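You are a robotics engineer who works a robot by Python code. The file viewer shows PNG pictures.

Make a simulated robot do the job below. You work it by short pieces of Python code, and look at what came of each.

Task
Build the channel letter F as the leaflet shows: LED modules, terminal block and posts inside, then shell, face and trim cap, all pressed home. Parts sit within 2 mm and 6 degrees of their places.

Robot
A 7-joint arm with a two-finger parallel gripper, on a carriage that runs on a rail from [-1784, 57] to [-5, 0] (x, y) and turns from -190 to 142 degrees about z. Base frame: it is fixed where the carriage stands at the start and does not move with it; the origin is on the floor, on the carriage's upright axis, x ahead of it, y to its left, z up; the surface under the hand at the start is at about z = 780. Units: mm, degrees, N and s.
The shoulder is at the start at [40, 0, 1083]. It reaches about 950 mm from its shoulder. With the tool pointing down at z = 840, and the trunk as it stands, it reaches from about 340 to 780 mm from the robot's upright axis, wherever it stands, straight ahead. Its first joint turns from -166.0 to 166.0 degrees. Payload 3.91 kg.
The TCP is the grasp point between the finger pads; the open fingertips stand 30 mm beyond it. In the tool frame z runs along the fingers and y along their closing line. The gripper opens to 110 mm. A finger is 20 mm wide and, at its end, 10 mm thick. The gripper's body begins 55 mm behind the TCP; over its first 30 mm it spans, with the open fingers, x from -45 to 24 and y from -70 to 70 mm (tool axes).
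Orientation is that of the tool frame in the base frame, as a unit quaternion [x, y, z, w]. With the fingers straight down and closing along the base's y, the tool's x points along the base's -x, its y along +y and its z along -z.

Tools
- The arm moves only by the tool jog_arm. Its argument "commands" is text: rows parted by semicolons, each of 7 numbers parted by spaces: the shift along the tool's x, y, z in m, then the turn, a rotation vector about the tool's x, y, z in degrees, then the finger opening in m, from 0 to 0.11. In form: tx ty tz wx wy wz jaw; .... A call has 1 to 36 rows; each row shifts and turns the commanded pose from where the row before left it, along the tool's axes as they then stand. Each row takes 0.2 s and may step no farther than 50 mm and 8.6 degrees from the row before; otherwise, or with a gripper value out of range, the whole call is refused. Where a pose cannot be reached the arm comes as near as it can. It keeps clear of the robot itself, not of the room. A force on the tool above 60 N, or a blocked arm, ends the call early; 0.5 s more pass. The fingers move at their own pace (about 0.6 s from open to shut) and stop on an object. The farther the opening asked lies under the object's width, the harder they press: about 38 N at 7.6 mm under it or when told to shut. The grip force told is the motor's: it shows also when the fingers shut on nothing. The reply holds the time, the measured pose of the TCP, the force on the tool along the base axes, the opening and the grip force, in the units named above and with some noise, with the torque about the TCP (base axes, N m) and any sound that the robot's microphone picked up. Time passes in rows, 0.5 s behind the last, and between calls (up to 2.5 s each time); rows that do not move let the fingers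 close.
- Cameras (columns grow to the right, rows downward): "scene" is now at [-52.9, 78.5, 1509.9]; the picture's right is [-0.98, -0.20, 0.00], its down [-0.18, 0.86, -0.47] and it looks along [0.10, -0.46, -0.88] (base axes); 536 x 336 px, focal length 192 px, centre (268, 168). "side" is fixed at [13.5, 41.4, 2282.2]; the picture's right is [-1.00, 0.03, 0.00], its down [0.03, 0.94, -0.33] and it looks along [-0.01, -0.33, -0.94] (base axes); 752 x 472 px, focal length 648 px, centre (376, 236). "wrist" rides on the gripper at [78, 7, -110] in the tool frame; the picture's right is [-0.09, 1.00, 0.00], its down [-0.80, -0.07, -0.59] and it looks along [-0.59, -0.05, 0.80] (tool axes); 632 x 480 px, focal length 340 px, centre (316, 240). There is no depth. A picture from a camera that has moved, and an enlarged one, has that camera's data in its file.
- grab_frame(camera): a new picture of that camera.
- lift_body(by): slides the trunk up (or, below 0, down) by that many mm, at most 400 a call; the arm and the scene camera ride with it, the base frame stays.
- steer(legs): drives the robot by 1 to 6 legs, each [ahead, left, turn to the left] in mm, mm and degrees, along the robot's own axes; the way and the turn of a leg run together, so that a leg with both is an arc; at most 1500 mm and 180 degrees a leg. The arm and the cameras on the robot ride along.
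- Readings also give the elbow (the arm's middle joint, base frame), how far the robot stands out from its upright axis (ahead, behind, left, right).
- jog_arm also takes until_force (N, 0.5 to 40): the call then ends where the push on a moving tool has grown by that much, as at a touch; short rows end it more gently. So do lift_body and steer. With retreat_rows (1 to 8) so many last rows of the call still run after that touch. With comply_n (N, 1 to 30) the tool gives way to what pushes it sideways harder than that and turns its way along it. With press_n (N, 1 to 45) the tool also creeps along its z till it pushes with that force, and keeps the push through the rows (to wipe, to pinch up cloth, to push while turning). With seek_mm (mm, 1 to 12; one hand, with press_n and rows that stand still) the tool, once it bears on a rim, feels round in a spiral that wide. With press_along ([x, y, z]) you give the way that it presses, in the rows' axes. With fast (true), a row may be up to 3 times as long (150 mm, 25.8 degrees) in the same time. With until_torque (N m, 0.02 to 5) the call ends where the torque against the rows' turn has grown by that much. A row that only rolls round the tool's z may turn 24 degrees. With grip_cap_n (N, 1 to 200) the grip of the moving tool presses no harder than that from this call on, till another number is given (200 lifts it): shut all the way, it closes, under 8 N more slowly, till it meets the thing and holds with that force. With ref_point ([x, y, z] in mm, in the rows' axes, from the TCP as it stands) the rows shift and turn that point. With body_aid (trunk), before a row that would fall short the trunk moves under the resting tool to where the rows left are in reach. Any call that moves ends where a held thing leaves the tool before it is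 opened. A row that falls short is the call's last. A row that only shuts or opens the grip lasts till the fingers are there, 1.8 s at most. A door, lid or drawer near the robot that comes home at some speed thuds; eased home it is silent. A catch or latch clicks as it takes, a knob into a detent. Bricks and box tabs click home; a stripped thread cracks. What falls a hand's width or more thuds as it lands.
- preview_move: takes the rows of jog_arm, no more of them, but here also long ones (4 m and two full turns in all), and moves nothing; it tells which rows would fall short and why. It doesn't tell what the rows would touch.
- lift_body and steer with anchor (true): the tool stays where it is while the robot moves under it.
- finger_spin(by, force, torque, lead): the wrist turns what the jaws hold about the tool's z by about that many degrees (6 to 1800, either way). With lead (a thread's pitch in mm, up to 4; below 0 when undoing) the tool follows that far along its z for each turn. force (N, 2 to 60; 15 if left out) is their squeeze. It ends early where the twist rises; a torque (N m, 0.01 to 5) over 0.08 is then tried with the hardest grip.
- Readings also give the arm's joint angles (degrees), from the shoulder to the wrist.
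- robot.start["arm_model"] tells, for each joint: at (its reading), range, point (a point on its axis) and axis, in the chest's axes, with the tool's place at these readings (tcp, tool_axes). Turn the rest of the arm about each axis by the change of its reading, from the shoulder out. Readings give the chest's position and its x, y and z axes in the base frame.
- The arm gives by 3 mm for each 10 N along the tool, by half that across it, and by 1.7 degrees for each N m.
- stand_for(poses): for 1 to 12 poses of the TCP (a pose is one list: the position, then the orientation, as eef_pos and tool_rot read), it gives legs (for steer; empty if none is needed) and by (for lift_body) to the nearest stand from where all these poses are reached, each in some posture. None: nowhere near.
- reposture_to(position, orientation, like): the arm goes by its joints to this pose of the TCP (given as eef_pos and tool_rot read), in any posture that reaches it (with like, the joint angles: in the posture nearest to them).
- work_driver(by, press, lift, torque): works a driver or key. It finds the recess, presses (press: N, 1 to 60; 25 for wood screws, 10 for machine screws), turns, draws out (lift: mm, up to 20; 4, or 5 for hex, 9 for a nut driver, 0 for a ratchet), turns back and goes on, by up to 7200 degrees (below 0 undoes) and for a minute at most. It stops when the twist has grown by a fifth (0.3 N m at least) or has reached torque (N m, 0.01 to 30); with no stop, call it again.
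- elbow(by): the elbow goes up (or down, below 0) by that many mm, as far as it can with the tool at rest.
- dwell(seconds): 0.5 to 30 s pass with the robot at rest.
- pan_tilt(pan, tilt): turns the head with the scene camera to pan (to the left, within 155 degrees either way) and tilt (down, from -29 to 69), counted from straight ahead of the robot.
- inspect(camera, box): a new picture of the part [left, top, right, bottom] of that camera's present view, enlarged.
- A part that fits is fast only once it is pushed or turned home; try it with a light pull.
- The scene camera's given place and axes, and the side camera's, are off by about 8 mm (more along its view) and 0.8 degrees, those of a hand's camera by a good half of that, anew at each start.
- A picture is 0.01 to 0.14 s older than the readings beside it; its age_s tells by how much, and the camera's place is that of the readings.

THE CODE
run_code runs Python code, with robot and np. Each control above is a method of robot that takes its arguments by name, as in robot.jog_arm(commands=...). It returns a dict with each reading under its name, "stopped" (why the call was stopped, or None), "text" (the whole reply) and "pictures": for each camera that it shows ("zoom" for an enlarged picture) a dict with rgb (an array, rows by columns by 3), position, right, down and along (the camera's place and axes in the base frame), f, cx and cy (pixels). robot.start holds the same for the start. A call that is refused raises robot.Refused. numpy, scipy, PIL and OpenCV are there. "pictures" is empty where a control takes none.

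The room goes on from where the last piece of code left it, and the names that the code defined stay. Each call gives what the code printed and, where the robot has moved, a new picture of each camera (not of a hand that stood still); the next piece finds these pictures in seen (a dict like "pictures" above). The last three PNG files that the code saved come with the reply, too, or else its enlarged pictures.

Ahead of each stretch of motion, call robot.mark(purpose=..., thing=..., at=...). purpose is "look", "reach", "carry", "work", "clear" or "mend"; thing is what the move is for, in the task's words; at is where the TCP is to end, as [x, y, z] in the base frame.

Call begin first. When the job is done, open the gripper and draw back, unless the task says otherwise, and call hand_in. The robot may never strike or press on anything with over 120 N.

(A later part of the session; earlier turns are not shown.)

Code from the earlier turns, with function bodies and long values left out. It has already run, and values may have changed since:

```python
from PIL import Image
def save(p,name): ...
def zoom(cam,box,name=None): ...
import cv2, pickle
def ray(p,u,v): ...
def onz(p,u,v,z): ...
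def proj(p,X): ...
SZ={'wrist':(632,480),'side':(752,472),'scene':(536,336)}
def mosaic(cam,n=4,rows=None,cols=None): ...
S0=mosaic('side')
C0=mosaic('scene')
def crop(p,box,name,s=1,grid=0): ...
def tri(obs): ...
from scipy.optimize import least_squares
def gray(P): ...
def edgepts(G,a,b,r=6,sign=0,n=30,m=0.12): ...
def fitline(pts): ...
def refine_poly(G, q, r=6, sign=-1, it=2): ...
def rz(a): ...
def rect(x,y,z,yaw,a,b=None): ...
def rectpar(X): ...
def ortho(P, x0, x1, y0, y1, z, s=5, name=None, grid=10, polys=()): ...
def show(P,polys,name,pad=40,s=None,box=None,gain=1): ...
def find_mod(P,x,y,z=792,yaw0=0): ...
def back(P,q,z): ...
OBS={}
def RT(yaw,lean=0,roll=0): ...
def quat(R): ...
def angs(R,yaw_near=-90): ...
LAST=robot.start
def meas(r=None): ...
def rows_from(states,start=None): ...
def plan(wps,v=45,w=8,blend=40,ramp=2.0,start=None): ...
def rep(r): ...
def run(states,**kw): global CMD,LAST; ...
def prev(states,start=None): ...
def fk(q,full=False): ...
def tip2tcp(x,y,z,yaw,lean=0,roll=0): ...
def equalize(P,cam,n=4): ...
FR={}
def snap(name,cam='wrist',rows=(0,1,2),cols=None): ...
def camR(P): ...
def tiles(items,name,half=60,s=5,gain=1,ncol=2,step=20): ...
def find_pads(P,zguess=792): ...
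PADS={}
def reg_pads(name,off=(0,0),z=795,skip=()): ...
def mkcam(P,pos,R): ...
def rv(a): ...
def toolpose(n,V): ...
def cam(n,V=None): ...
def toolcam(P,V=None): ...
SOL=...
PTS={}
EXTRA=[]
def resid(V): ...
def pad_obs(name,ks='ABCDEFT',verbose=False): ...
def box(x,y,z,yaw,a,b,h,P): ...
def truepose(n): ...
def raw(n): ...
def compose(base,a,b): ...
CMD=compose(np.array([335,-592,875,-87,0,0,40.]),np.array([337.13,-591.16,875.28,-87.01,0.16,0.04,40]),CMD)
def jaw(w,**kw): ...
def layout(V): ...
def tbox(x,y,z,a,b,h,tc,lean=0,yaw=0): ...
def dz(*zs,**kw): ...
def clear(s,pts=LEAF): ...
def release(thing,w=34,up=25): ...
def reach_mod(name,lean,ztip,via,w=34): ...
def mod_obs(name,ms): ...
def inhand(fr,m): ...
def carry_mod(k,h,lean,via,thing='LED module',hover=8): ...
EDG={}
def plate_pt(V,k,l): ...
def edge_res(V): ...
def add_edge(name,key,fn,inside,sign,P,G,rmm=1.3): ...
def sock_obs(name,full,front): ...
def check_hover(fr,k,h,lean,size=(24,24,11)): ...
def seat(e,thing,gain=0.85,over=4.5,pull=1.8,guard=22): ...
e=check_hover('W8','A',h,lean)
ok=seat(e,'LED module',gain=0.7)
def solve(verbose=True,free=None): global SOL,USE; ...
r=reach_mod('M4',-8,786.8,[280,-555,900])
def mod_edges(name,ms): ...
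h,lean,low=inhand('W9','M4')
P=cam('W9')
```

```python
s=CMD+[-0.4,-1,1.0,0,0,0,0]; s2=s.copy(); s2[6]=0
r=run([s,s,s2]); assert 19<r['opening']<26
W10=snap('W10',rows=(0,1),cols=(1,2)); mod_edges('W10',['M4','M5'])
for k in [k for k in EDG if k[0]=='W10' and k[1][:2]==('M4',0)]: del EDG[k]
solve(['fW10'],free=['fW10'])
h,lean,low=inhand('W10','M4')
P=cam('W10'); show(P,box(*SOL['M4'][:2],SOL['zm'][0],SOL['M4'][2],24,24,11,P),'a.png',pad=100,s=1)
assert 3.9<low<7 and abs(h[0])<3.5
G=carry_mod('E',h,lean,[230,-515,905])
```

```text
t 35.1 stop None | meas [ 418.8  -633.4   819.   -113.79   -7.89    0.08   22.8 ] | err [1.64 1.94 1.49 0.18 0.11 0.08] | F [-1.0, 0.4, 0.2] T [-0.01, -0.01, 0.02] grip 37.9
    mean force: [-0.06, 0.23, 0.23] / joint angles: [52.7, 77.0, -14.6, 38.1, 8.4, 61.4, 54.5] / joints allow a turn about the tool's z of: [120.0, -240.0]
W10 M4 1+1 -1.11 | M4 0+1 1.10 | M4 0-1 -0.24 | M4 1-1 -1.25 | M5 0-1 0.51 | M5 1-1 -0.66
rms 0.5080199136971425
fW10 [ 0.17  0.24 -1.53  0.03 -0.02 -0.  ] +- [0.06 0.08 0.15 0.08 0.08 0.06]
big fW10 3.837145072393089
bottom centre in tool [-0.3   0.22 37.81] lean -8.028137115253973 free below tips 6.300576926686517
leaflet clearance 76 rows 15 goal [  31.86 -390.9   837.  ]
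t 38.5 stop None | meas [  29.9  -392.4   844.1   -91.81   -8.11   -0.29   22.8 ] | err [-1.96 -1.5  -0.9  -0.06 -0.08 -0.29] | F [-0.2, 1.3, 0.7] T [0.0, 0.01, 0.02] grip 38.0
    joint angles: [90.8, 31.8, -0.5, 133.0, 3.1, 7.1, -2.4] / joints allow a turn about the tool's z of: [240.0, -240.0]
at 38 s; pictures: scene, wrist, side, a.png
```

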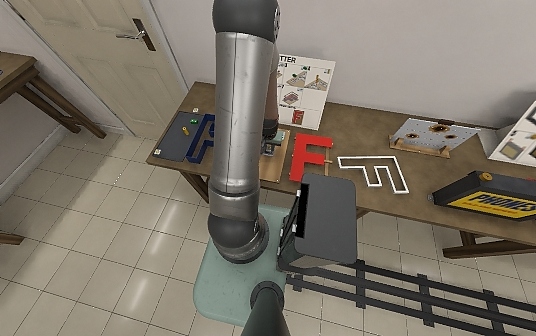

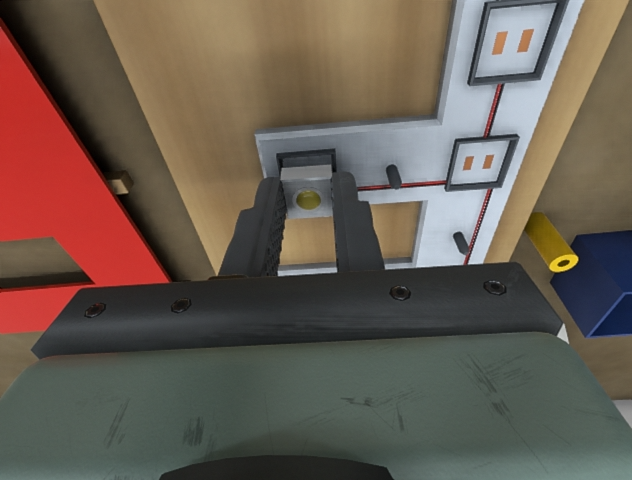

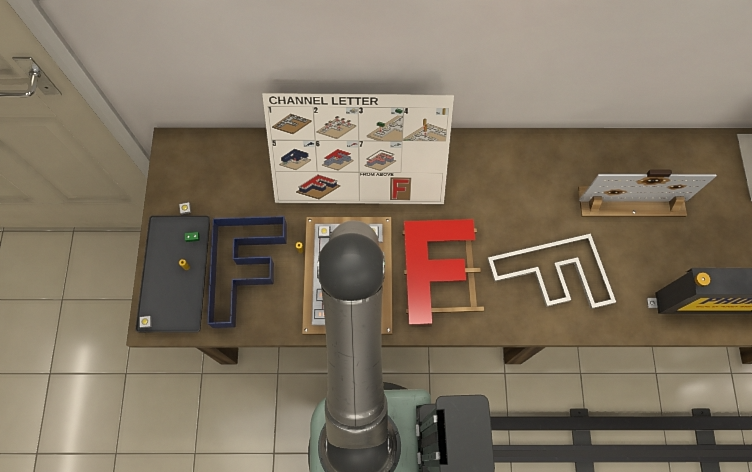

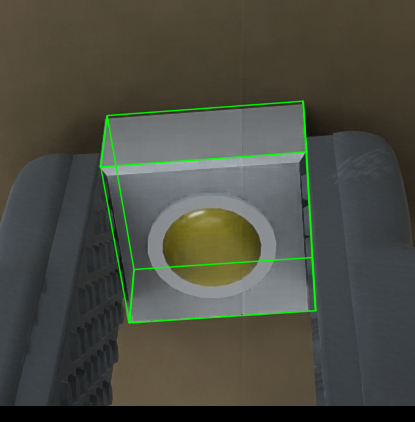

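```python
for k in [k for k in EDG if k[0]=='W10']: del EDG[k]
del SOL['fW10']
def hover_fit(n,pads,full,front):
    snap(n,rows=(0,1)); SOL['f'+n]=np.zeros(6)
    if pads:
        pad_obs(n,pads)
        if any(k[0]==n for k in PADS): solve(False,free=['f'+n])
    sock_obs(n,full,front); solve(['m','plate','f'+n])
hover_fit('W11','DF','DF','E')
e=check_hover('W11','E',h,lean)
```

```text
W11 pads D0[-0.9  0. ] D1[-0.91 -0.  ] F0[-0.88 -0.02] F1[-0.89 -0.02]
rms 0.4875709180680482
W11 edges D1+1 -0.05 | D0+1 0.05 | D0-1 0.03 | D1-1 -0.02 | F0+1 0.05 | F0-1 0.04 | F1-1 -0.09 | E1+1 -0.03 | E0+1 -0.05 | E0-1 -0.09
rms 0.5098834555579941
m [ 1.02  3.77 -9.6   0.19  0.32 -0.34] +- [0.3  0.14 0.49 0.03 0.05 0.04]
plate [800.    -1.73   5.  ] +- [0.47 0.04 0.01]
fW11 [ 0.64  0.1   0.12 -0.   -0.    0.01] +- [0.23 0.22 0.2  0.06 0.06 0.04]
part - socket [-0.22 -1.59  6.95] pose - cmd [-0.47 -1.49 -0.65 -0.02 -0.05 -0.15]
at 38 s; pictures: a.png
```

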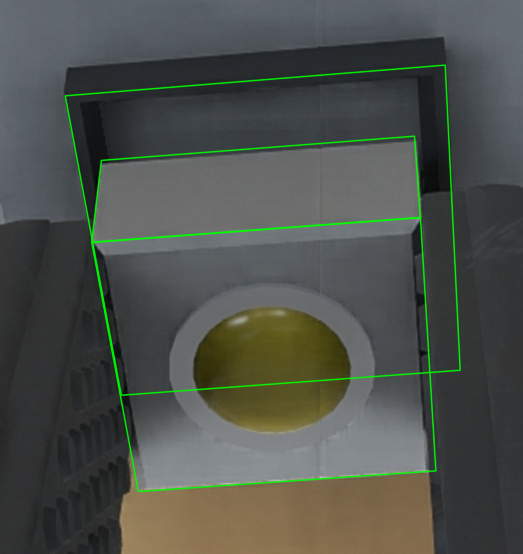

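```python
ok=seat(e,'LED module',gain=0.6); print(ok)
```

```text
t 39.9 stop None | meas [  32.   -390.4   838.2   -91.95   -8.19   -0.06   22.8 ] | err [ 0.   -0.46  4.65 -0.21 -0.17 -0.06] | F [-1.9, 0.8, 18.9] T [0.11, 0.06, 0.01] grip 37.7
    joint angles: [90.5, 32.9, -0.7, 133.1, 3.1, 5.9, -2.3] / joints allow a turn about the tool's z of: [240.0, -240.0] / heard: snap
sank 5.899999999999977 of 6.9545686449641835
t 40.5 stop None | meas [  32.   -390.5   838.1   -91.97   -8.19   -0.22   22.8 ] | err [ 0.   -0.56 -1.75 -0.22 -0.16 -0.22] | F [-1.9, -2.9, -0.6] T [0.01, 0.05, 0.09] grip 38.0
    joint angles: [90.5, 32.7, -0.7, 133.3, 3.1, 5.9, -2.3] / joints allow a turn about the tool's z of: [240.0, -240.0]
False
at 41 s; pictures: scene, wrist, side
```

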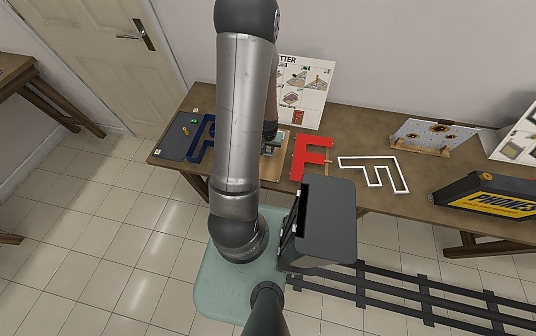

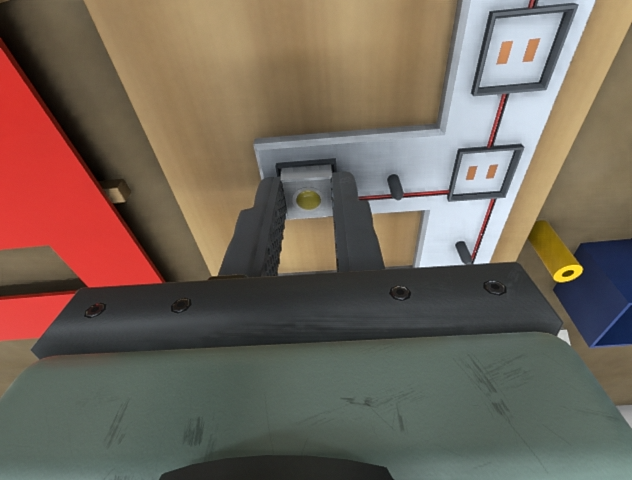

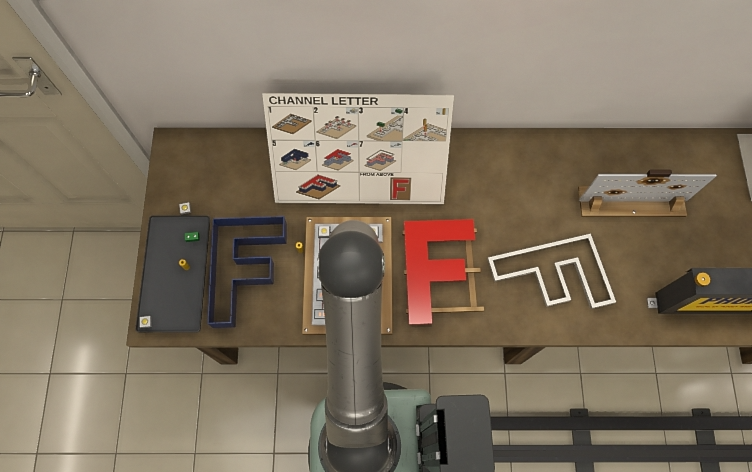

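```python
hover_fit('W12','DF','DF','E'); e=check_hover('W12','E',h,lean)
r=dz(1.0)
```

```text
W12 pads D0[0.33 0.26] D1[0.34 0.27] F0[0.2  0.31] F1[0.2  0.32]
rms 0.5092127399891668
W12 edges D1+1 -0.04 | D0+1 0.04 | D0-1 0.03 | D1-1 -0.04 | F0+1 0.06 | F0-1 0.04 | F1-1 -0.08 | E1+1 0.03 | E0+1 -0.02 | E0-1 -0.06
rms 0.5279379108238944
m [ 0.95  3.81 -9.57  0.2   0.34 -0.32] +- [0.29 0.14 0.48 0.03 0.04 0.04]
plate [799.93  -1.73   5.  ] +- [0.46 0.04 0.01]
fW12 [-0.23 -0.15  0.04  0.07  0.03 -0.08] +- [0.2  0.2  0.18 0.06 0.05 0.04]
part - socket [-0.    0.14  0.74] pose - cmd [-0.24 -0.63 -1.79 -0.02 -0.2  -0.03]
t 41.0 stop None | meas [  32.1  -390.    841.    -91.97   -8.19   -0.22   22.8 ] | err [ 0.1  -0.06  0.15 -0.22 -0.16 -0.22] | F [-1.2, -1.5, -0.2] T [-0.05, 0.03, -0.02] grip 38.1
    joint angles: [90.6, 32.5, -0.6, 133.4, 3.2, 6.0, -2.3] / joints allow a turn about the tool's z of: [240.0, -240.0] / heard: pop
at 41 s; pictures: scene, wrist, side, a.png
```

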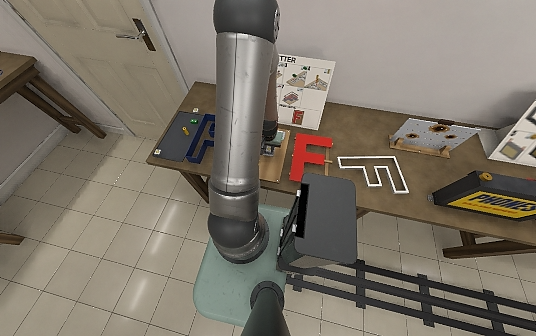

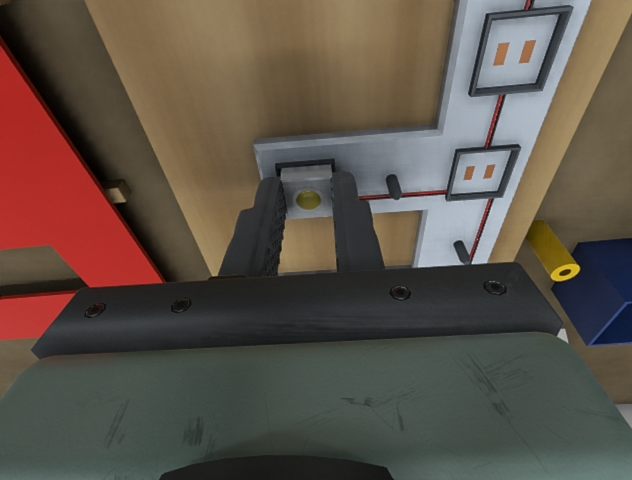

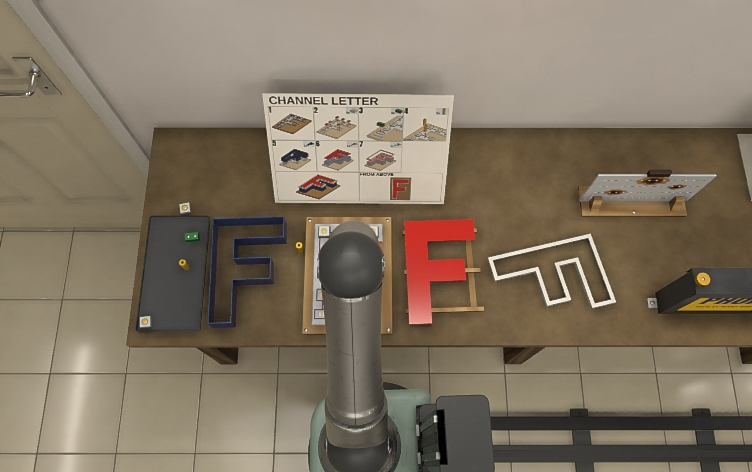

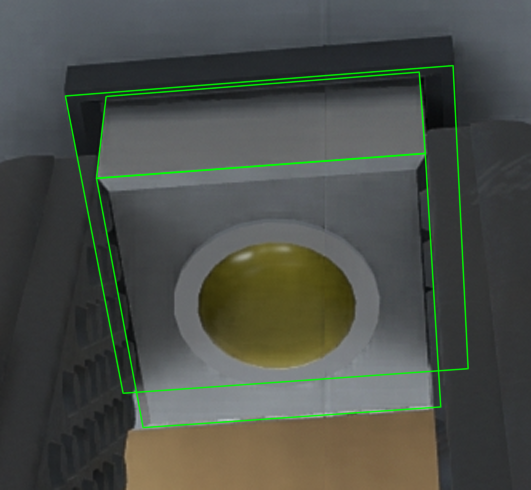

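```python
robot.mark(purpose='mend',thing='LED module',at=[32,-390.3,838])
t=CMD.copy(); t[1]-=0.3; t[0]-=0.1
r=run([np.r_[t[:2],z,t[3:]] for z in (844,846,846,843.5,841.3,839,836.3,833.8)],until_force=24)
if 'snap' in r['text'] and not r['stopped']:
    r=dz(3,5.0,5.0,5.0)
import os; print([f for f in sorted(os.listdir('.')) if 'zoom' not in f])
```

```text
t 42.8 stop None | meas [  31.3  -390.8   837.7   -91.97   -8.11   -0.3    22.8 ] | err [-0.6  -0.56  3.9  -0.22 -0.08 -0.3 ] | F [0.4, 1.6, 15.4] T [-0.02, 0.0, 0.01] grip 37.4
    joint angles: [90.8, 32.9, -0.5, 133.1, 3.2, 5.9, -2.4] / joints allow a turn about the tool's z of: [240.0, -240.0] / heard: snap
t 43.7 stop None | meas [  31.3  -390.7   837.7   -91.97   -8.19   -0.22   22.8 ] | err [-0.6  -0.46 -1.1  -0.22 -0.16 -0.22] | F [0.7, -2.8, -0.3] T [-0.05, 0.01, -0.01] grip 38.2
    mean force: [0.93, -2.84, -0.23] / joint angles: [90.8, 32.7, -0.5, 133.3, 3.2, 5.9, -2.5] / joints allow a turn about the tool's z of: [240.0, -240.0]
['.link', '.mark', '.new', '.shown', 'a.png', 'b.png', 'c.png', 'now.json', 'pics', 'printed.txt']
at 44 s; pictures: scene, wrist, side
```

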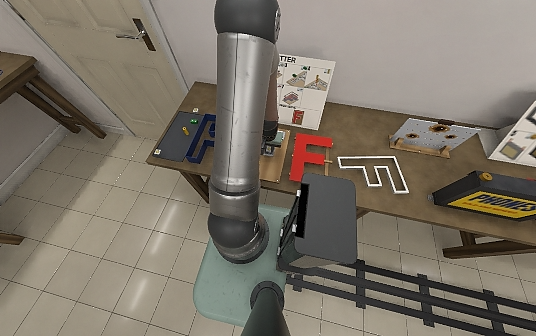

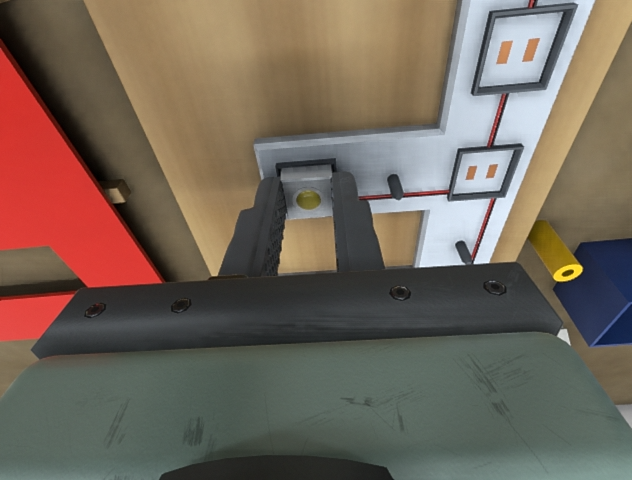

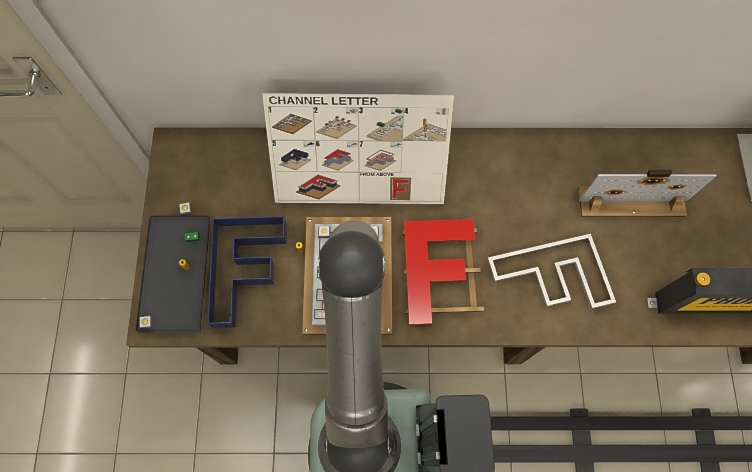

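```python
hover_fit('W13','DF','DF','E'); e=check_hover('W13','E',h,lean)
print(sorted(f for f in os.listdir('pics') if 'wrist' in f))
ortho(cam('S0'),400,580,-610,-260,783,s=2.6,name='b.png',grid=20)
crop(S0,[535,1240,640,1340],'c.png',7)
```

```text
W13 pads D0[-0.62 -0.07] D1[-0.64 -0.06] F0[-0.67 -0.16] F1[-0.68 -0.15]
rms 0.5261921687734543
W13 edges D1+1 -0.04 | D0+1 0.04 | D0-1 0.04 | D1-1 -0.04 | F0+1 0.04 | F0-1 0.04 | F1-1 -0.10 | E1+1 -0.07 | E0+1 0.04 | E0-1 0.03
rms 0.5425084984233323
m [ 1.01  3.81 -9.64  0.2   0.33 -0.33] +- [0.28 0.13 0.48 0.03 0.04 0.04]
plate [799.97  -1.72   5.  ] +- [0.45 0.04 0.01]
fW13 [ 0.4   0.28  0.14 -0.01 -0.04 -0.05] +- [0.19 0.18 0.17 0.05 0.05 0.04]
part - socket [-0.02  0.1   0.71] pose - cmd [-0.31 -0.4  -0.73 -0.05 -0.17 -0.13]
['000_wrist.json', '000_wrist.png', '001_wrist.json', '001_wrist.png', '011_wrist.json', '011_wrist.png', '062_wrist.json', '062_wrist.png', '063_wrist.json', '063_wrist.png', '064_wrist.json', '064_wrist.png', '078_wrist.json', '078_wrist.png', '085_wrist.json', '085_wrist.png', '087_wrist.json', '087_wrist.png', '113_wrist.json', '113_wrist.png', '124_wrist.json', '124_wrist.png', '134_wrist.json', '134_wrist.png', '141_wrist.json', '141_wrist.png', '150_wrist.json', '150_wrist.png', '161_wrist.json', '161_wrist.png', '172_wrist.json', '172_wrist.png', '185_wrist.json', '185_wrist.png', '196_wrist.json', '196_wrist.png', '207_wrist.json', '207_wrist.png', '214_wrist.json', '214_wrist.png', '225_wrist.json', '225_wrist.png', '235_wrist.json', '235_wrist.png', '238_wrist.json', '238_wrist.png']
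at 44 s; pictures: a.png, b.png, c.png
```

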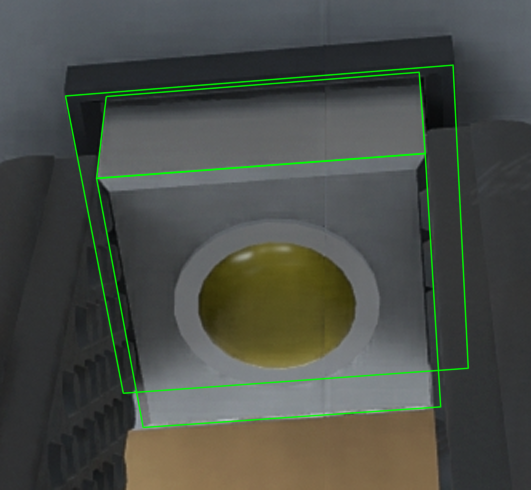

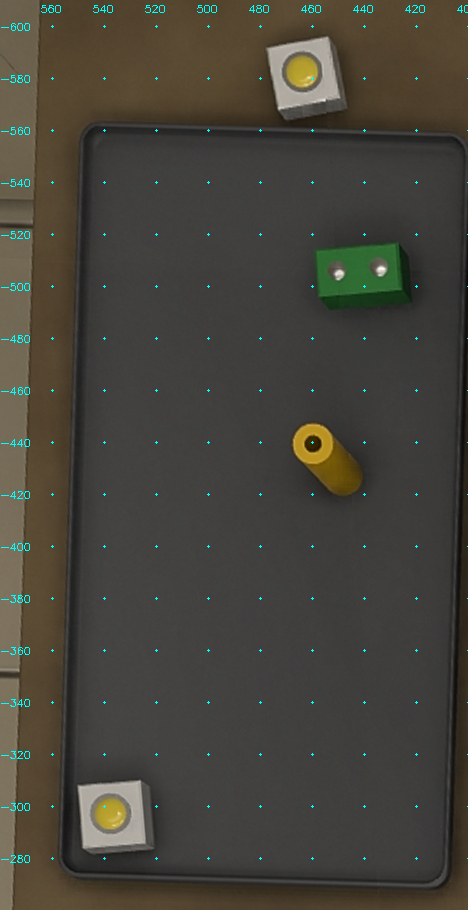

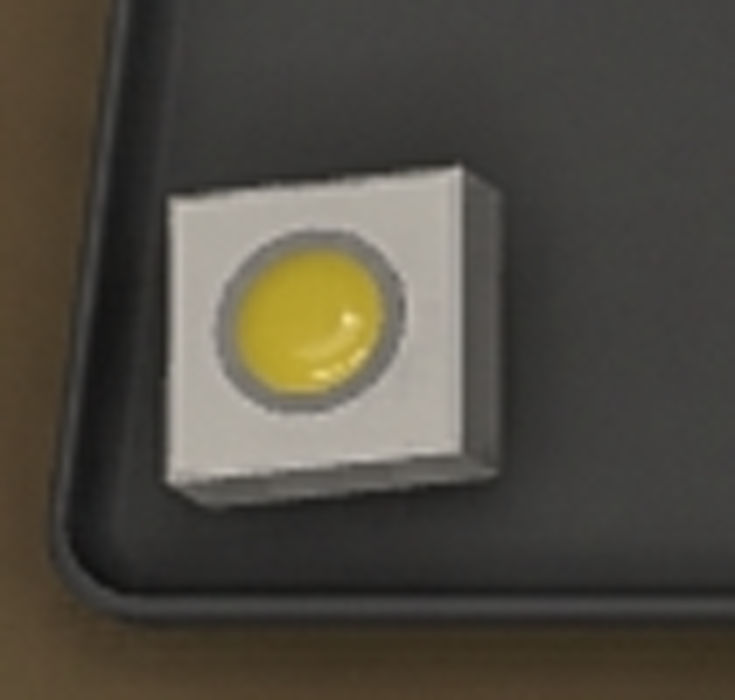

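```python
ims=[np.clip(ortho(cam(n),390,490,-600,-535,786,s=6,grid=10)*1.5,0,255).astype(np.uint8) for n in('W1','W2','W9','S0')]
Image.fromarray(np.vstack([np.hstack(ims[:2]),np.hstack(ims[2:])])).save('a.png')
crop(C0,[590,570,690,660],'b.png',6)
```

```text
at 44 s; pictures: a.png, b.png
```

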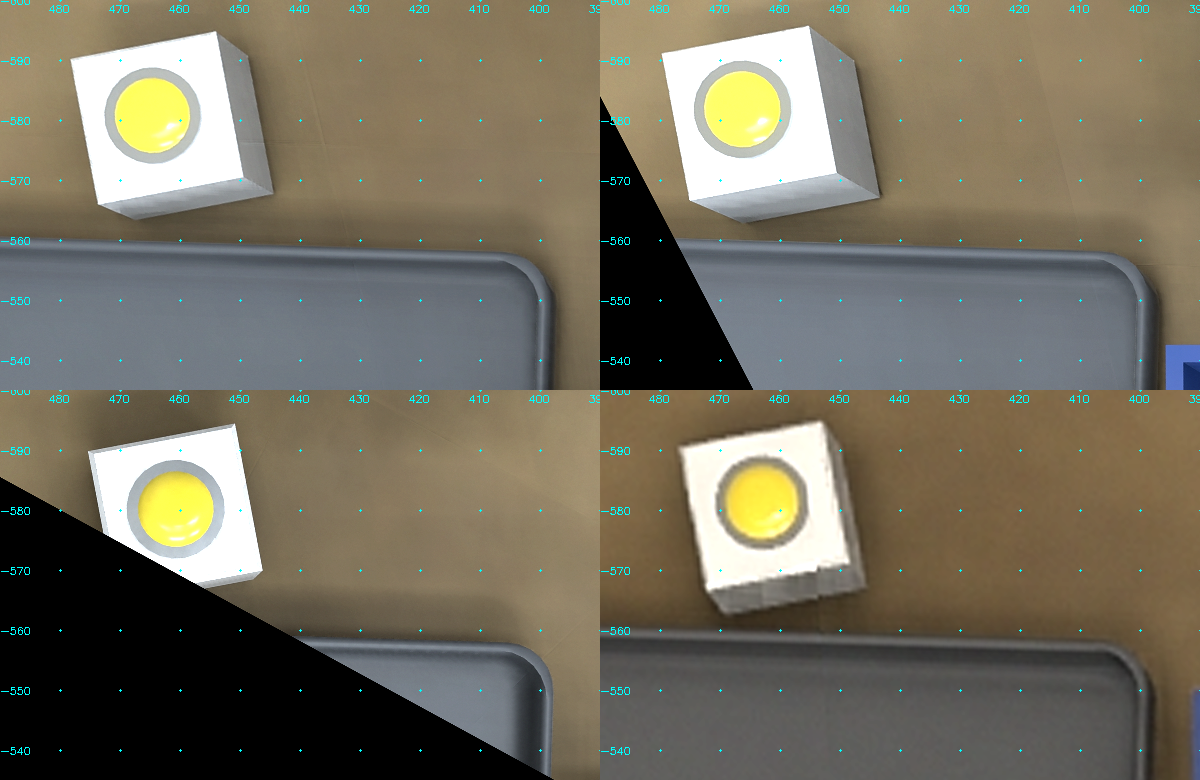

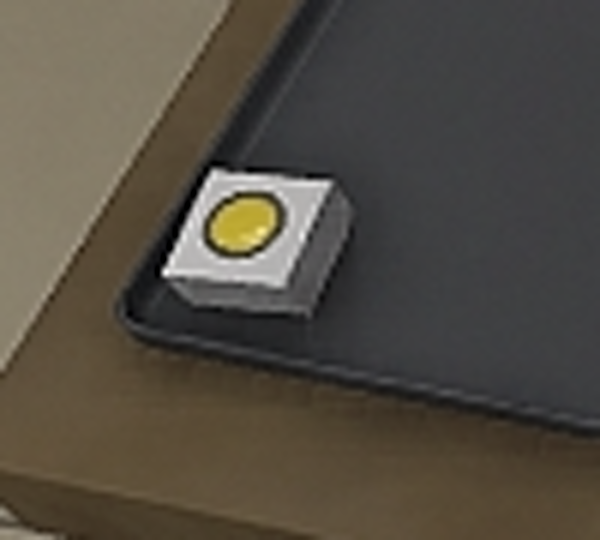

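```python
def reach_mod(name,lean,ztip,via,w=34,off=(0,0)):
    m=SOL[name]; yaw=m[2]-90; g=tip2tcp(m[0]+off[0],m[1]+off[1],ztip,yaw,lean)
    st=plan([[CMD[0]+12,CMD[1],890,*CMD[3:6],w],[*via,(yaw+CMD[3])/2,lean,0,w],[g[0],g[1],885,yaw,lean,0,w],[*g,yaw,lean,0,w]],blend=[20,60,30],ramp=3)
    c=min(min(clear(s)) for s in st); print('leaflet clearance',c,'rows',len(st)); assert c>12
    robot.mark(purpose='reach',thing='LED module',at=list(g)); return run(st)
release('LED module',w=33)
r=reach_mod('M5',-5,786.3,[250,-490,900],w=33,off=(0.3,-1.8)); assert not r['stopped']
W14=snap('W14',rows=(0,1)); mod_edges('W14',['M5']); solve(['fW14'],free=['fW14'])
h,lean,low=inhand('W14','M5')
P=cam('W14'); show(P,box(*SOL['M5'][:2],SOL['zm'][0],SOL['M5'][2],24,24,11,P),'a.png',pad=100,s=1)
assert 4.2<low<7 and abs(h[0])<4.5
r=jaw(0); assert 19<r['opening']<26
ZP=799.9
G=carry_mod('D',h,lean,[290,-490,905])
```

```text
t 45.0 stop None | meas [  31.7  -389.8   862.8   -91.97   -8.11   -0.3    32.7 ] | err [-0.2   0.44 -1.   -0.22 -0.08 -0.3 ] | F [0.2, -0.6, 0.3] T [-0.02, 0.02, 0.0] grip 0.0
    joint angles: [90.3, 28.5, -1.0, 133.7, 3.2, 9.6, -2.3] / joints allow a turn about the tool's z of: [240.0, -240.0]
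leaflet clearance 104 rows 15
t 48.4 stop None | meas [ 461.1  -575.8   817.9   -79.35   -4.86    0.29   32.7 ] | err [ 0.16  2.26  1.71 -0.06  0.14  0.29] | F [-1.2, 0.6, 0.3] T [0.0, 0.03, -0.02] grip 0.1
    joint angles: [51.5, 70.5, -4.1, 50.6, 1.9, 54.6, 25.7] / joints allow a turn about the tool's z of: [160.0, -220.0]
W14 M5 1+1 -0.84 | M5 0+1 -0.08 | M5 0-1 0.10 | M5 1-1 -0.84
rms 0.5483455206345134
fW14 [-0.13  0.52 -0.71 -0.01  0.04  0.02] +- [0.05 0.13 0.19 0.08 0.08 0.07]
bottom centre in tool [ 0.31 -0.61 35.89] lean -4.921991290795808 free below tips 5.0354544871618145
t 49.0 stop None | meas [ 461.1  -575.8   817.9   -79.35   -4.78    0.2    22.9 ] | err [ 0.16  2.26  1.71 -0.07  0.22  0.2 ] | F [0.2, -0.1, 0.0] T [-0.01, -0.01, 0.01] grip 37.5
    mean force: [-0.1, -0.07, 0.43] / joint angles: [51.5, 70.5, -4.1, 50.7, 1.9, 54.6, 25.7] / joints allow a turn about the tool's z of: [160.0, -220.0]
leaflet clearance 118 rows 14 goal [ 118.61 -396.28  835.68]
t 52.3 stop None | meas [ 119.1  -396.7   843.2   -91.54   -4.62    0.02   22.9 ] | err [ 0.49 -0.42 -0.48  0.18  0.3   0.02] | F [-0.1, 0.5, -0.1] T [0.0, -0.03, 0.01] grip 38.0
    joint angles: [74.6, 33.6, -4.0, 128.6, 5.0, 13.4, 8.8] / joints allow a turn about the tool's z of: [220.0, -250.0]
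at 52 s; pictures: scene, wrist, side, a.png
```

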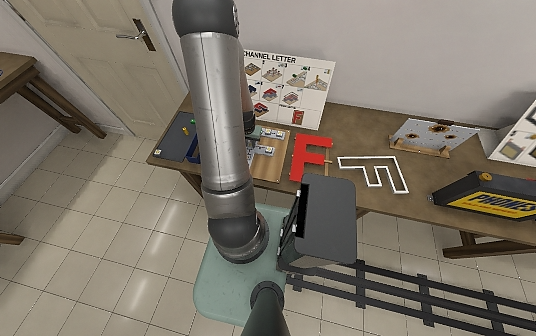

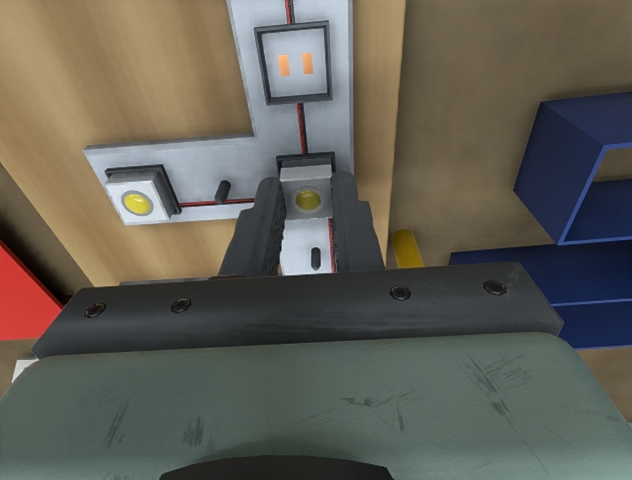

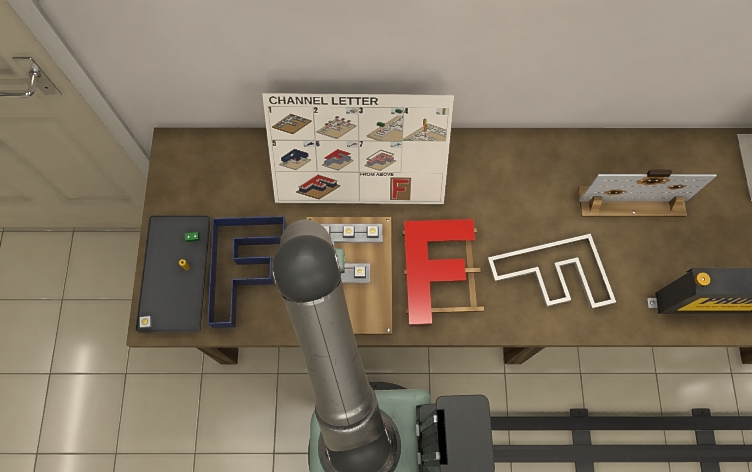

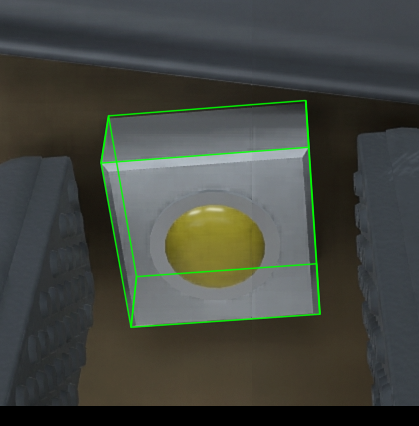

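```python
hover_fit('W15','F','F','DE'); e=check_hover('W15','D',h,lean)
ims=[]
for n,k in (('W15','E'),('W8','B'),('W6','C')):
    P=cam(n); c=proj(P,np.r_[SOL['s'+k],807]); show(P,[proj(P,rect(*SOL['s'+k],SOL['plate'][0]+11,SOL['plate'][1],24.1))],'b.png',box=[c[0]-170,c[1]-140,c[0]+170,c[1]+140],s=1.4); ims.append(np.array(Image.open('b.png'))[:390,:474])
Image.fromarray(np.hstack(ims)).save('b.png')
```

```text
W15 pads F0[0.47 0.35] F1[0.46 0.37]
rms 0.547647738412134
W15 edges F1+1 -0.15 | F0-1 -0.04 | F1-1 -0.09 | D1+1 -0.03 | D0+1 -0.04 | D0-1 -0.11 | E1+1 -0.13 | E0+1 -0.14 | E0-1 -0.20
rms 0.5750900169067695
m [ 1.05  3.87 -9.7   0.21  0.33 -0.31] +- [0.27 0.13 0.46 0.03 0.04 0.03]
plate [799.94  -1.73   5.  ] +- [0.43 0.04 0.01]
fW15 [-0.41 -0.21  0.32  0.03  0.01 -0.09] +- [0.16 0.16 0.17 0.07 0.05 0.04]
part - socket [0.26 0.06 7.59] pose - cmd [ 0.36 -0.01 -0.36  0.33  0.17 -0.01]
at 52 s; pictures: a.png, b.png
```

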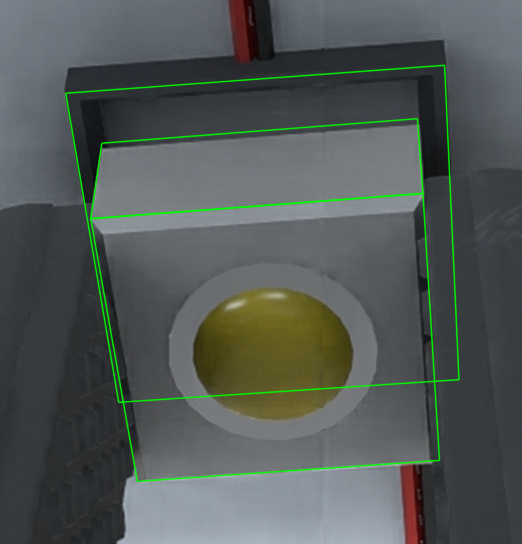

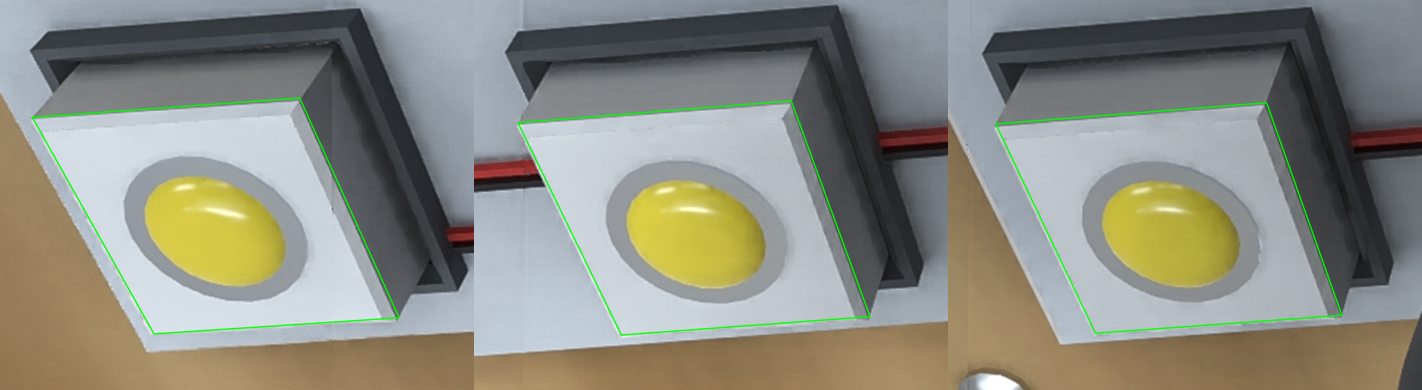

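```python
def seat(e,thing,gain=0.65,over=4.5,pull=1.3,guard=24):
    t=CMD.copy(); t[:2]-=gain*e[:2]; zs=CMD[2]-e[2]
    robot.mark(purpose='work',thing=thing,at=[t[0],t[1],zs])
    d=e[2]; zz=[zs+d-(d-5.2)*0.6,zs+5.2,zs+3.2,zs+1,zs-1.8,zs-over]
    z0=LAST['eef_pos'][2]
    r=run([np.r_[t[:2],z,t[3:]] for z in zz],until_force=guard); print('sank',z0-r['eef_pos'][2],'of',d)
    if r['stopped'] or 'snap' not in r['text']: return False
    z1=r['eef_pos'][2]; r=dz(over*0.7,over+pull)
    return 'pop' not in r['text'] and abs(r['eef_pos'][2]-z1)<0.5
ok=seat(e,'LED module'); assert ok
r=release('LED module',w=32); assert 'pop' not in r['text']
print(SOL['M6'],SOL['zm'])
r=reach_mod('M6',0,802,[330,-345,898],w=32)
```

```text
t 53.7 stop None | meas [ 118.8  -396.1   835.8   -91.53   -4.95    0.18   22.9 ] | err [ 0.36  0.22  4.2   0.18 -0.02  0.18] | F [0.6, 0.2, 15.1] T [-0.01, 0.08, 0.01] grip 37.8
    joint angles: [74.5, 34.8, -4.1, 128.6, 5.1, 12.1, 8.8] / joints allow a turn about the tool's z of: [220.0, -250.0] / heard: snap
sank 7.400000000000091 of 7.585382203204745
t 54.4 stop None | meas [ 118.8  -396.2   835.8   -91.54   -4.86    0.1    22.9 ] | err [ 0.36  0.12 -1.6   0.18  0.06  0.1 ] | F [2.8, 0.8, -3.4] T [-0.07, 0.05, 0.01] grip 37.6
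    joint angles: [74.7, 34.6, -4.0, 128.6, 5.1, 12.3, 8.7] / joints allow a turn about the tool's z of: [220.0, -250.0]
t 56.1 stop None | meas [ 117.6  -395.3   860.9   -91.54   -4.86    0.1    31.8 ] | err [-0.84  1.02 -1.5   0.18  0.06  0.1 ] | F [0.2, 0.6, 0.3] T [-0.02, 0.02, 0.0] grip 0.1
    joint angles: [73.8, 30.8, -4.9, 129.1, 4.8, 15.7, 9.0] / joints allow a turn about the tool's z of: [220.0, -250.0]
[ 533.87 -294.77    4.5 ] [791.05  24.13   1.84]
leaflet clearance 187 rows 14
t 59.4 stop None | meas [ 533.7  -294.5   832.4   -85.7    -0.01   -0.16   31.8 ] | err [-0.17  0.27  0.4  -0.21 -0.01 -0.16] | F [0.3, 0.4, 0.2] T [-0.02, 0.03, 0.02] grip 0.1
    joint angles: [27.4, 51.1, -5.1, 90.0, 6.6, 39.2, 50.1] / joints allow a turn about the tool's z of: [160.0, -270.0]
at 59 s; pictures: scene, wrist, side
```

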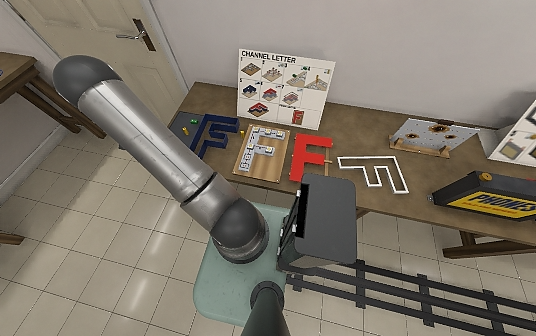

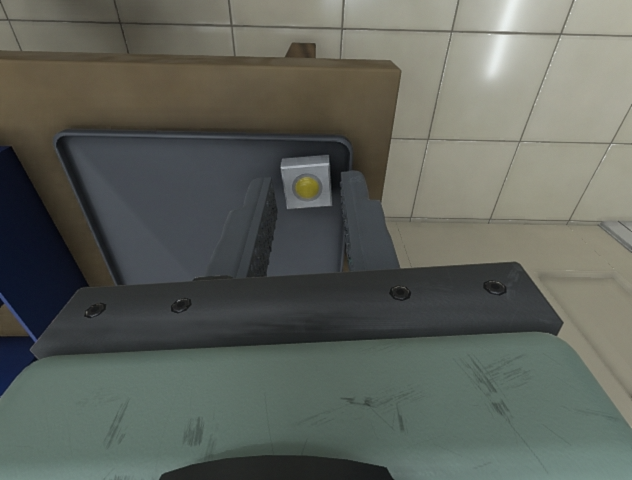

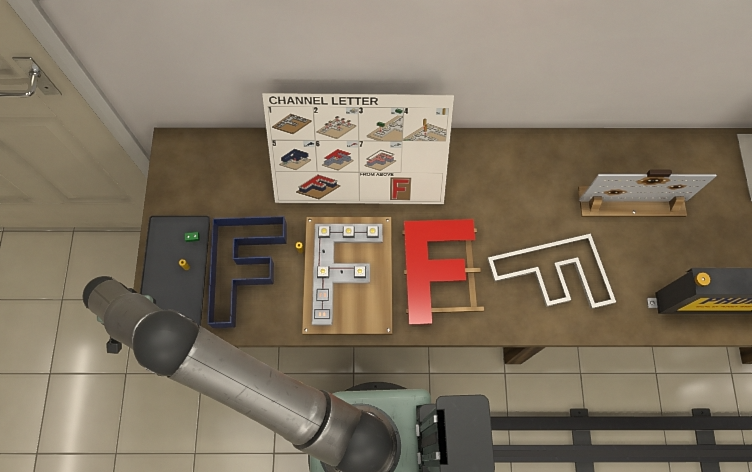

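```python
W16=snap('W16',rows=(0,1)); S2=snap('S2','side',rows=(1,2)); C2=snap('C2','scene',rows=(0,1,2),cols=(1,2,3))
mod_edges('W16',['M6']); mod_obs('W16',['M6']); solve(['fW16','M6','zm','side'])
h,lean,low=inhand('W16','M6'); print(truepose('W16')-CMD)
ims=[np.clip(ortho(cam(n),500,570,-330,-255,786,s=7,grid=10)*1.5,0,255).astype(np.uint8) for n in('W16','S0')]
Image.fromarray(np.hstack(ims)).save('a.png')
```

```text
W16 M6 1+1 -1.32 | M6 0+1 0.17 | M6 0-1 0.58 | M6 1-1 -1.37
W16 M6 [ 533.51 -295.12  792.89    5.51    4.56   24.47   27.02] [ 533.87 -294.77    4.5 ] False
rms 0.5896406716343663
side [ 0.41 -3.5   0.57 -0.21  0.26 -0.11] +- [2.53 2.81 1.59 0.11 0.09 0.04]
zm [790.99  24.13   3.42] +- [0.47 0.03 0.51]
M6 [ 533.56 -294.86    4.54] +- [0.32 0.43 0.17]
fW16 [-0.12  0.55 -0.21  0.01 -0.01 -0.  ] +- [0.32 0.32 0.4  0.08 0.08 0.08]
bottom centre in tool [-0.62 -0.73 48.64] lean 0.11669619302260358 free below tips 18.623658786018268
[ 0.25  0.46  0.05 -0.14  0.12 -0.17  0.  ]
at 59 s; pictures: a.png
```

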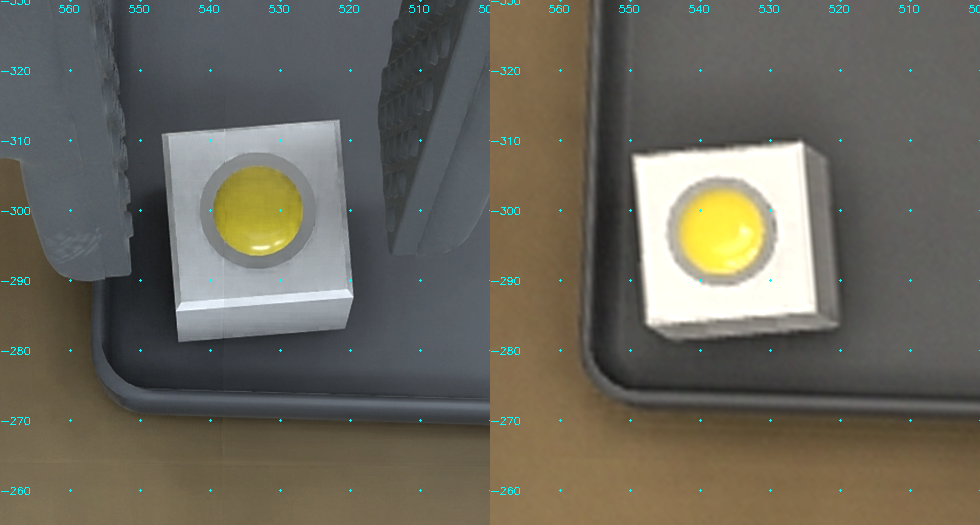

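```python
t=CMD+[-0.4,-0.4,0,0,0,0,0]
robot.mark(purpose='reach',thing='LED module',at=[t[0],t[1],818.7])
r=run([np.r_[t[:2],z,t[3:]] for z in (827,822,818.7)],until_force=4); assert not r['stopped']
W17=snap('W17',rows=(0,1),cols=(1,2)); mod_edges('W17',['M6']); solve(['fW17','M6','zm'],free=['fW17','fW16','M6','zm'])
h,lean,low=inhand('W17','M6')
P=cam('W17'); show(P,box(*SOL['M6'][:2],SOL['zm'][0]+SOL['zm'][2],SOL['M6'][2],24,24,11,P),'a.png',pad=100,s=1)
assert 4.2<low<7 and abs(h[0])<4.5
r=jaw(0); assert 19<r['opening']<26
G=carry_mod('F',h,lean,[330,-335,902])
```

```text
t 60.4 stop None | meas [ 532.6  -295.7   819.1   -85.7     0.16   -0.17   31.8 ] | err [-0.87 -0.53  0.4  -0.21  0.16 -0.17] | F [0.3, 0.3, -0.2] T [-0.02, 0.01, 0.0] grip 0.1
    joint angles: [27.6, 52.5, -5.0, 89.7, 6.7, 38.0, 49.8] / joints allow a turn about the tool's z of: [160.0, -270.0]
W17 M6 1+1 -0.45 | M6 0+1 0.42 | M6 1-1 -0.46
rms 0.5873846927340556
fW17 [ 0.29  0.34 -0.14  0.01 -0.01  0.  ] +- [0.18 0.2  0.31 0.08 0.08 0.08]
M6 [ 533.47 -294.88    4.53] +- [0.17 0.19 0.12]
zm [790.99  24.13   3.62] +- [0.01 0.01 0.33]
bottom centre in tool [ 0.42  0.13 34.59] lean 0.0983647205400459 free below tips 4.567382980288016
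t 60.9 stop None | meas [ 532.6  -295.7   819.1   -85.7     0.16   -0.17   22.7 ] | err [-0.87 -0.53  0.4  -0.21  0.16 -0.17] | F [-0.4, -0.3, 0.0] T [0.01, 0.02, -0.03] grip 37.9
    mean force: [-0.63, -0.12, 0.12] / joint angles: [27.6, 52.5, -4.9, 89.7, 6.7, 38.0, 49.8] / joints allow a turn about the tool's z of: [160.0, -270.0]
leaflet clearance 228 rows 14 goal [ 120.36 -344.51  834.48]
t 64.2 stop None | meas [ 120.3  -346.    840.9   -91.78    0.08   -0.08   22.7 ] | err [-0.06 -1.49 -1.58 -0.03 -0.02 -0.08] | F [-0.5, 0.4, 0.1] T [0.0, 0.03, -0.03] grip 38.3
    joint angles: [73.0, 31.7, -4.2, 134.6, 9.4, 14.0, 6.1] / joints allow a turn about the tool's z of: [220.0, -250.0]
at 64 s; pictures: scene, wrist, side, a.png
```

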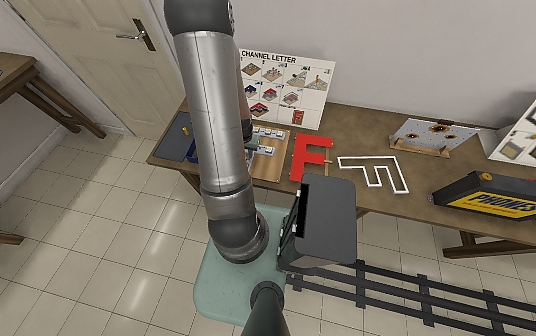

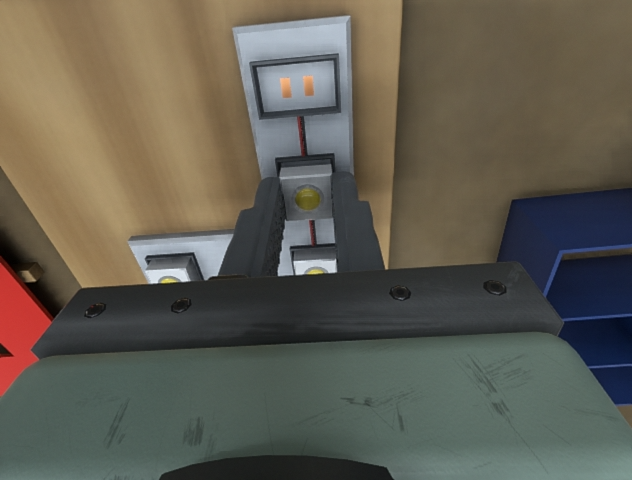

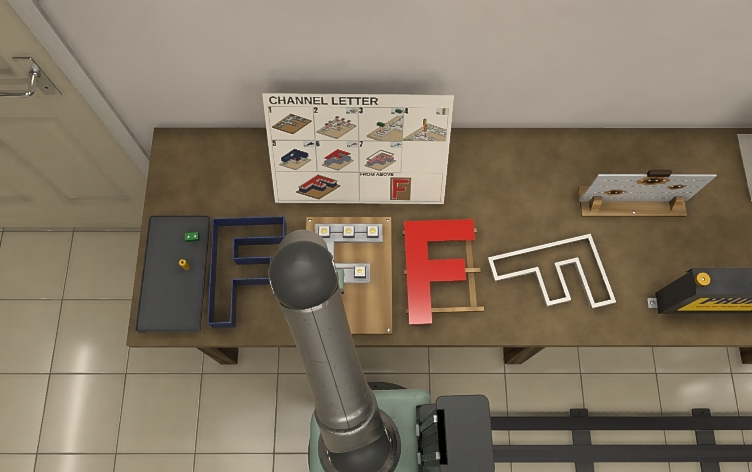

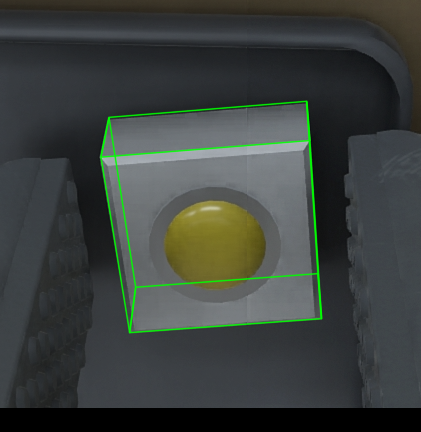

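```python
hover_fit('W18','T','','F'); e=check_hover('W18','F',h,lean)
P=cam('W18'); ya=SOL['plate'][1]
q=refine_poly(gray(FR['W18']),proj(P,rect(*SOL['sT'],803.5,ya,37,23)),r=12,sign=1); print('T socket',rectpar(back(P,q,803.5)),SOL['sT'])
def zoomc(camname,X,mm,ref=None):
    # 6x picture around 3D point, calibrated
    ref=ref or {'side':'S0','scene':'C0'}[camname]; Pc=cam(ref); w,h_=SZ[camname]; u,v=(proj(Pc,X)+0.5)/4
    p=robot.inspect(camera=camname,box=[u-w/12,v-h_/12,u+w/12,v+h_/12])['pictures']['zoom']; p=dict(p); p['cx']-=0.5;p['cy']-=0.5
    return mkcam(p,Pc['position'],camR(Pc))
Z=zoomc('side',[440,-470,790],0)
im=Z['rgb'].astype(np.float32); Gg=cv2.GaussianBlur(im[...,1]-0.5*(im[...,0]+im[...,2]),(0,0),0.7)
q=refine_poly(Gg,proj(Z,rect(439,-500.5,798,3,32,18)),r=5); TB=rectpar(back(Z,q,798)); print(TB)
show(Z,[q]+box(*TB[:4],32,18,14,Z),'b.png',pad=30,s=5)
```

```text
W18 pads T0[-0.51 -0.62] T1[-0.5  -0.68]
rms 0.5914623870240141
W18 edges F1+1 -0.07 | F0+1 -0.01 | F0-1 -0.10
rms 0.5946868398155009
m [ 0.95  3.9  -9.54  0.21  0.34 -0.29] +- [0.26 0.12 0.44 0.03 0.04 0.03]
plate [799.97  -1.75   5.  ] +- [0.43 0.03 0.01]
fW18 [ 0.43  0.57 -0.03  0.02  0.   -0.02] +- [0.17 0.19 0.22 0.08 0.08 0.05]
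part - socket [ 0.46 -0.15  6.08] pose - cmd [ 0.39 -0.21 -1.86  0.03 -0.1  -0.04]
T socket [ 121.75 -297.98  803.5    -1.75   -1.8    37.21   23.69] [ 121.73 -298.07]
[ 437.99 -501.29  798.      4.9     5.01   32.07   18.02]
at 64 s; pictures: a.png, b.png
```

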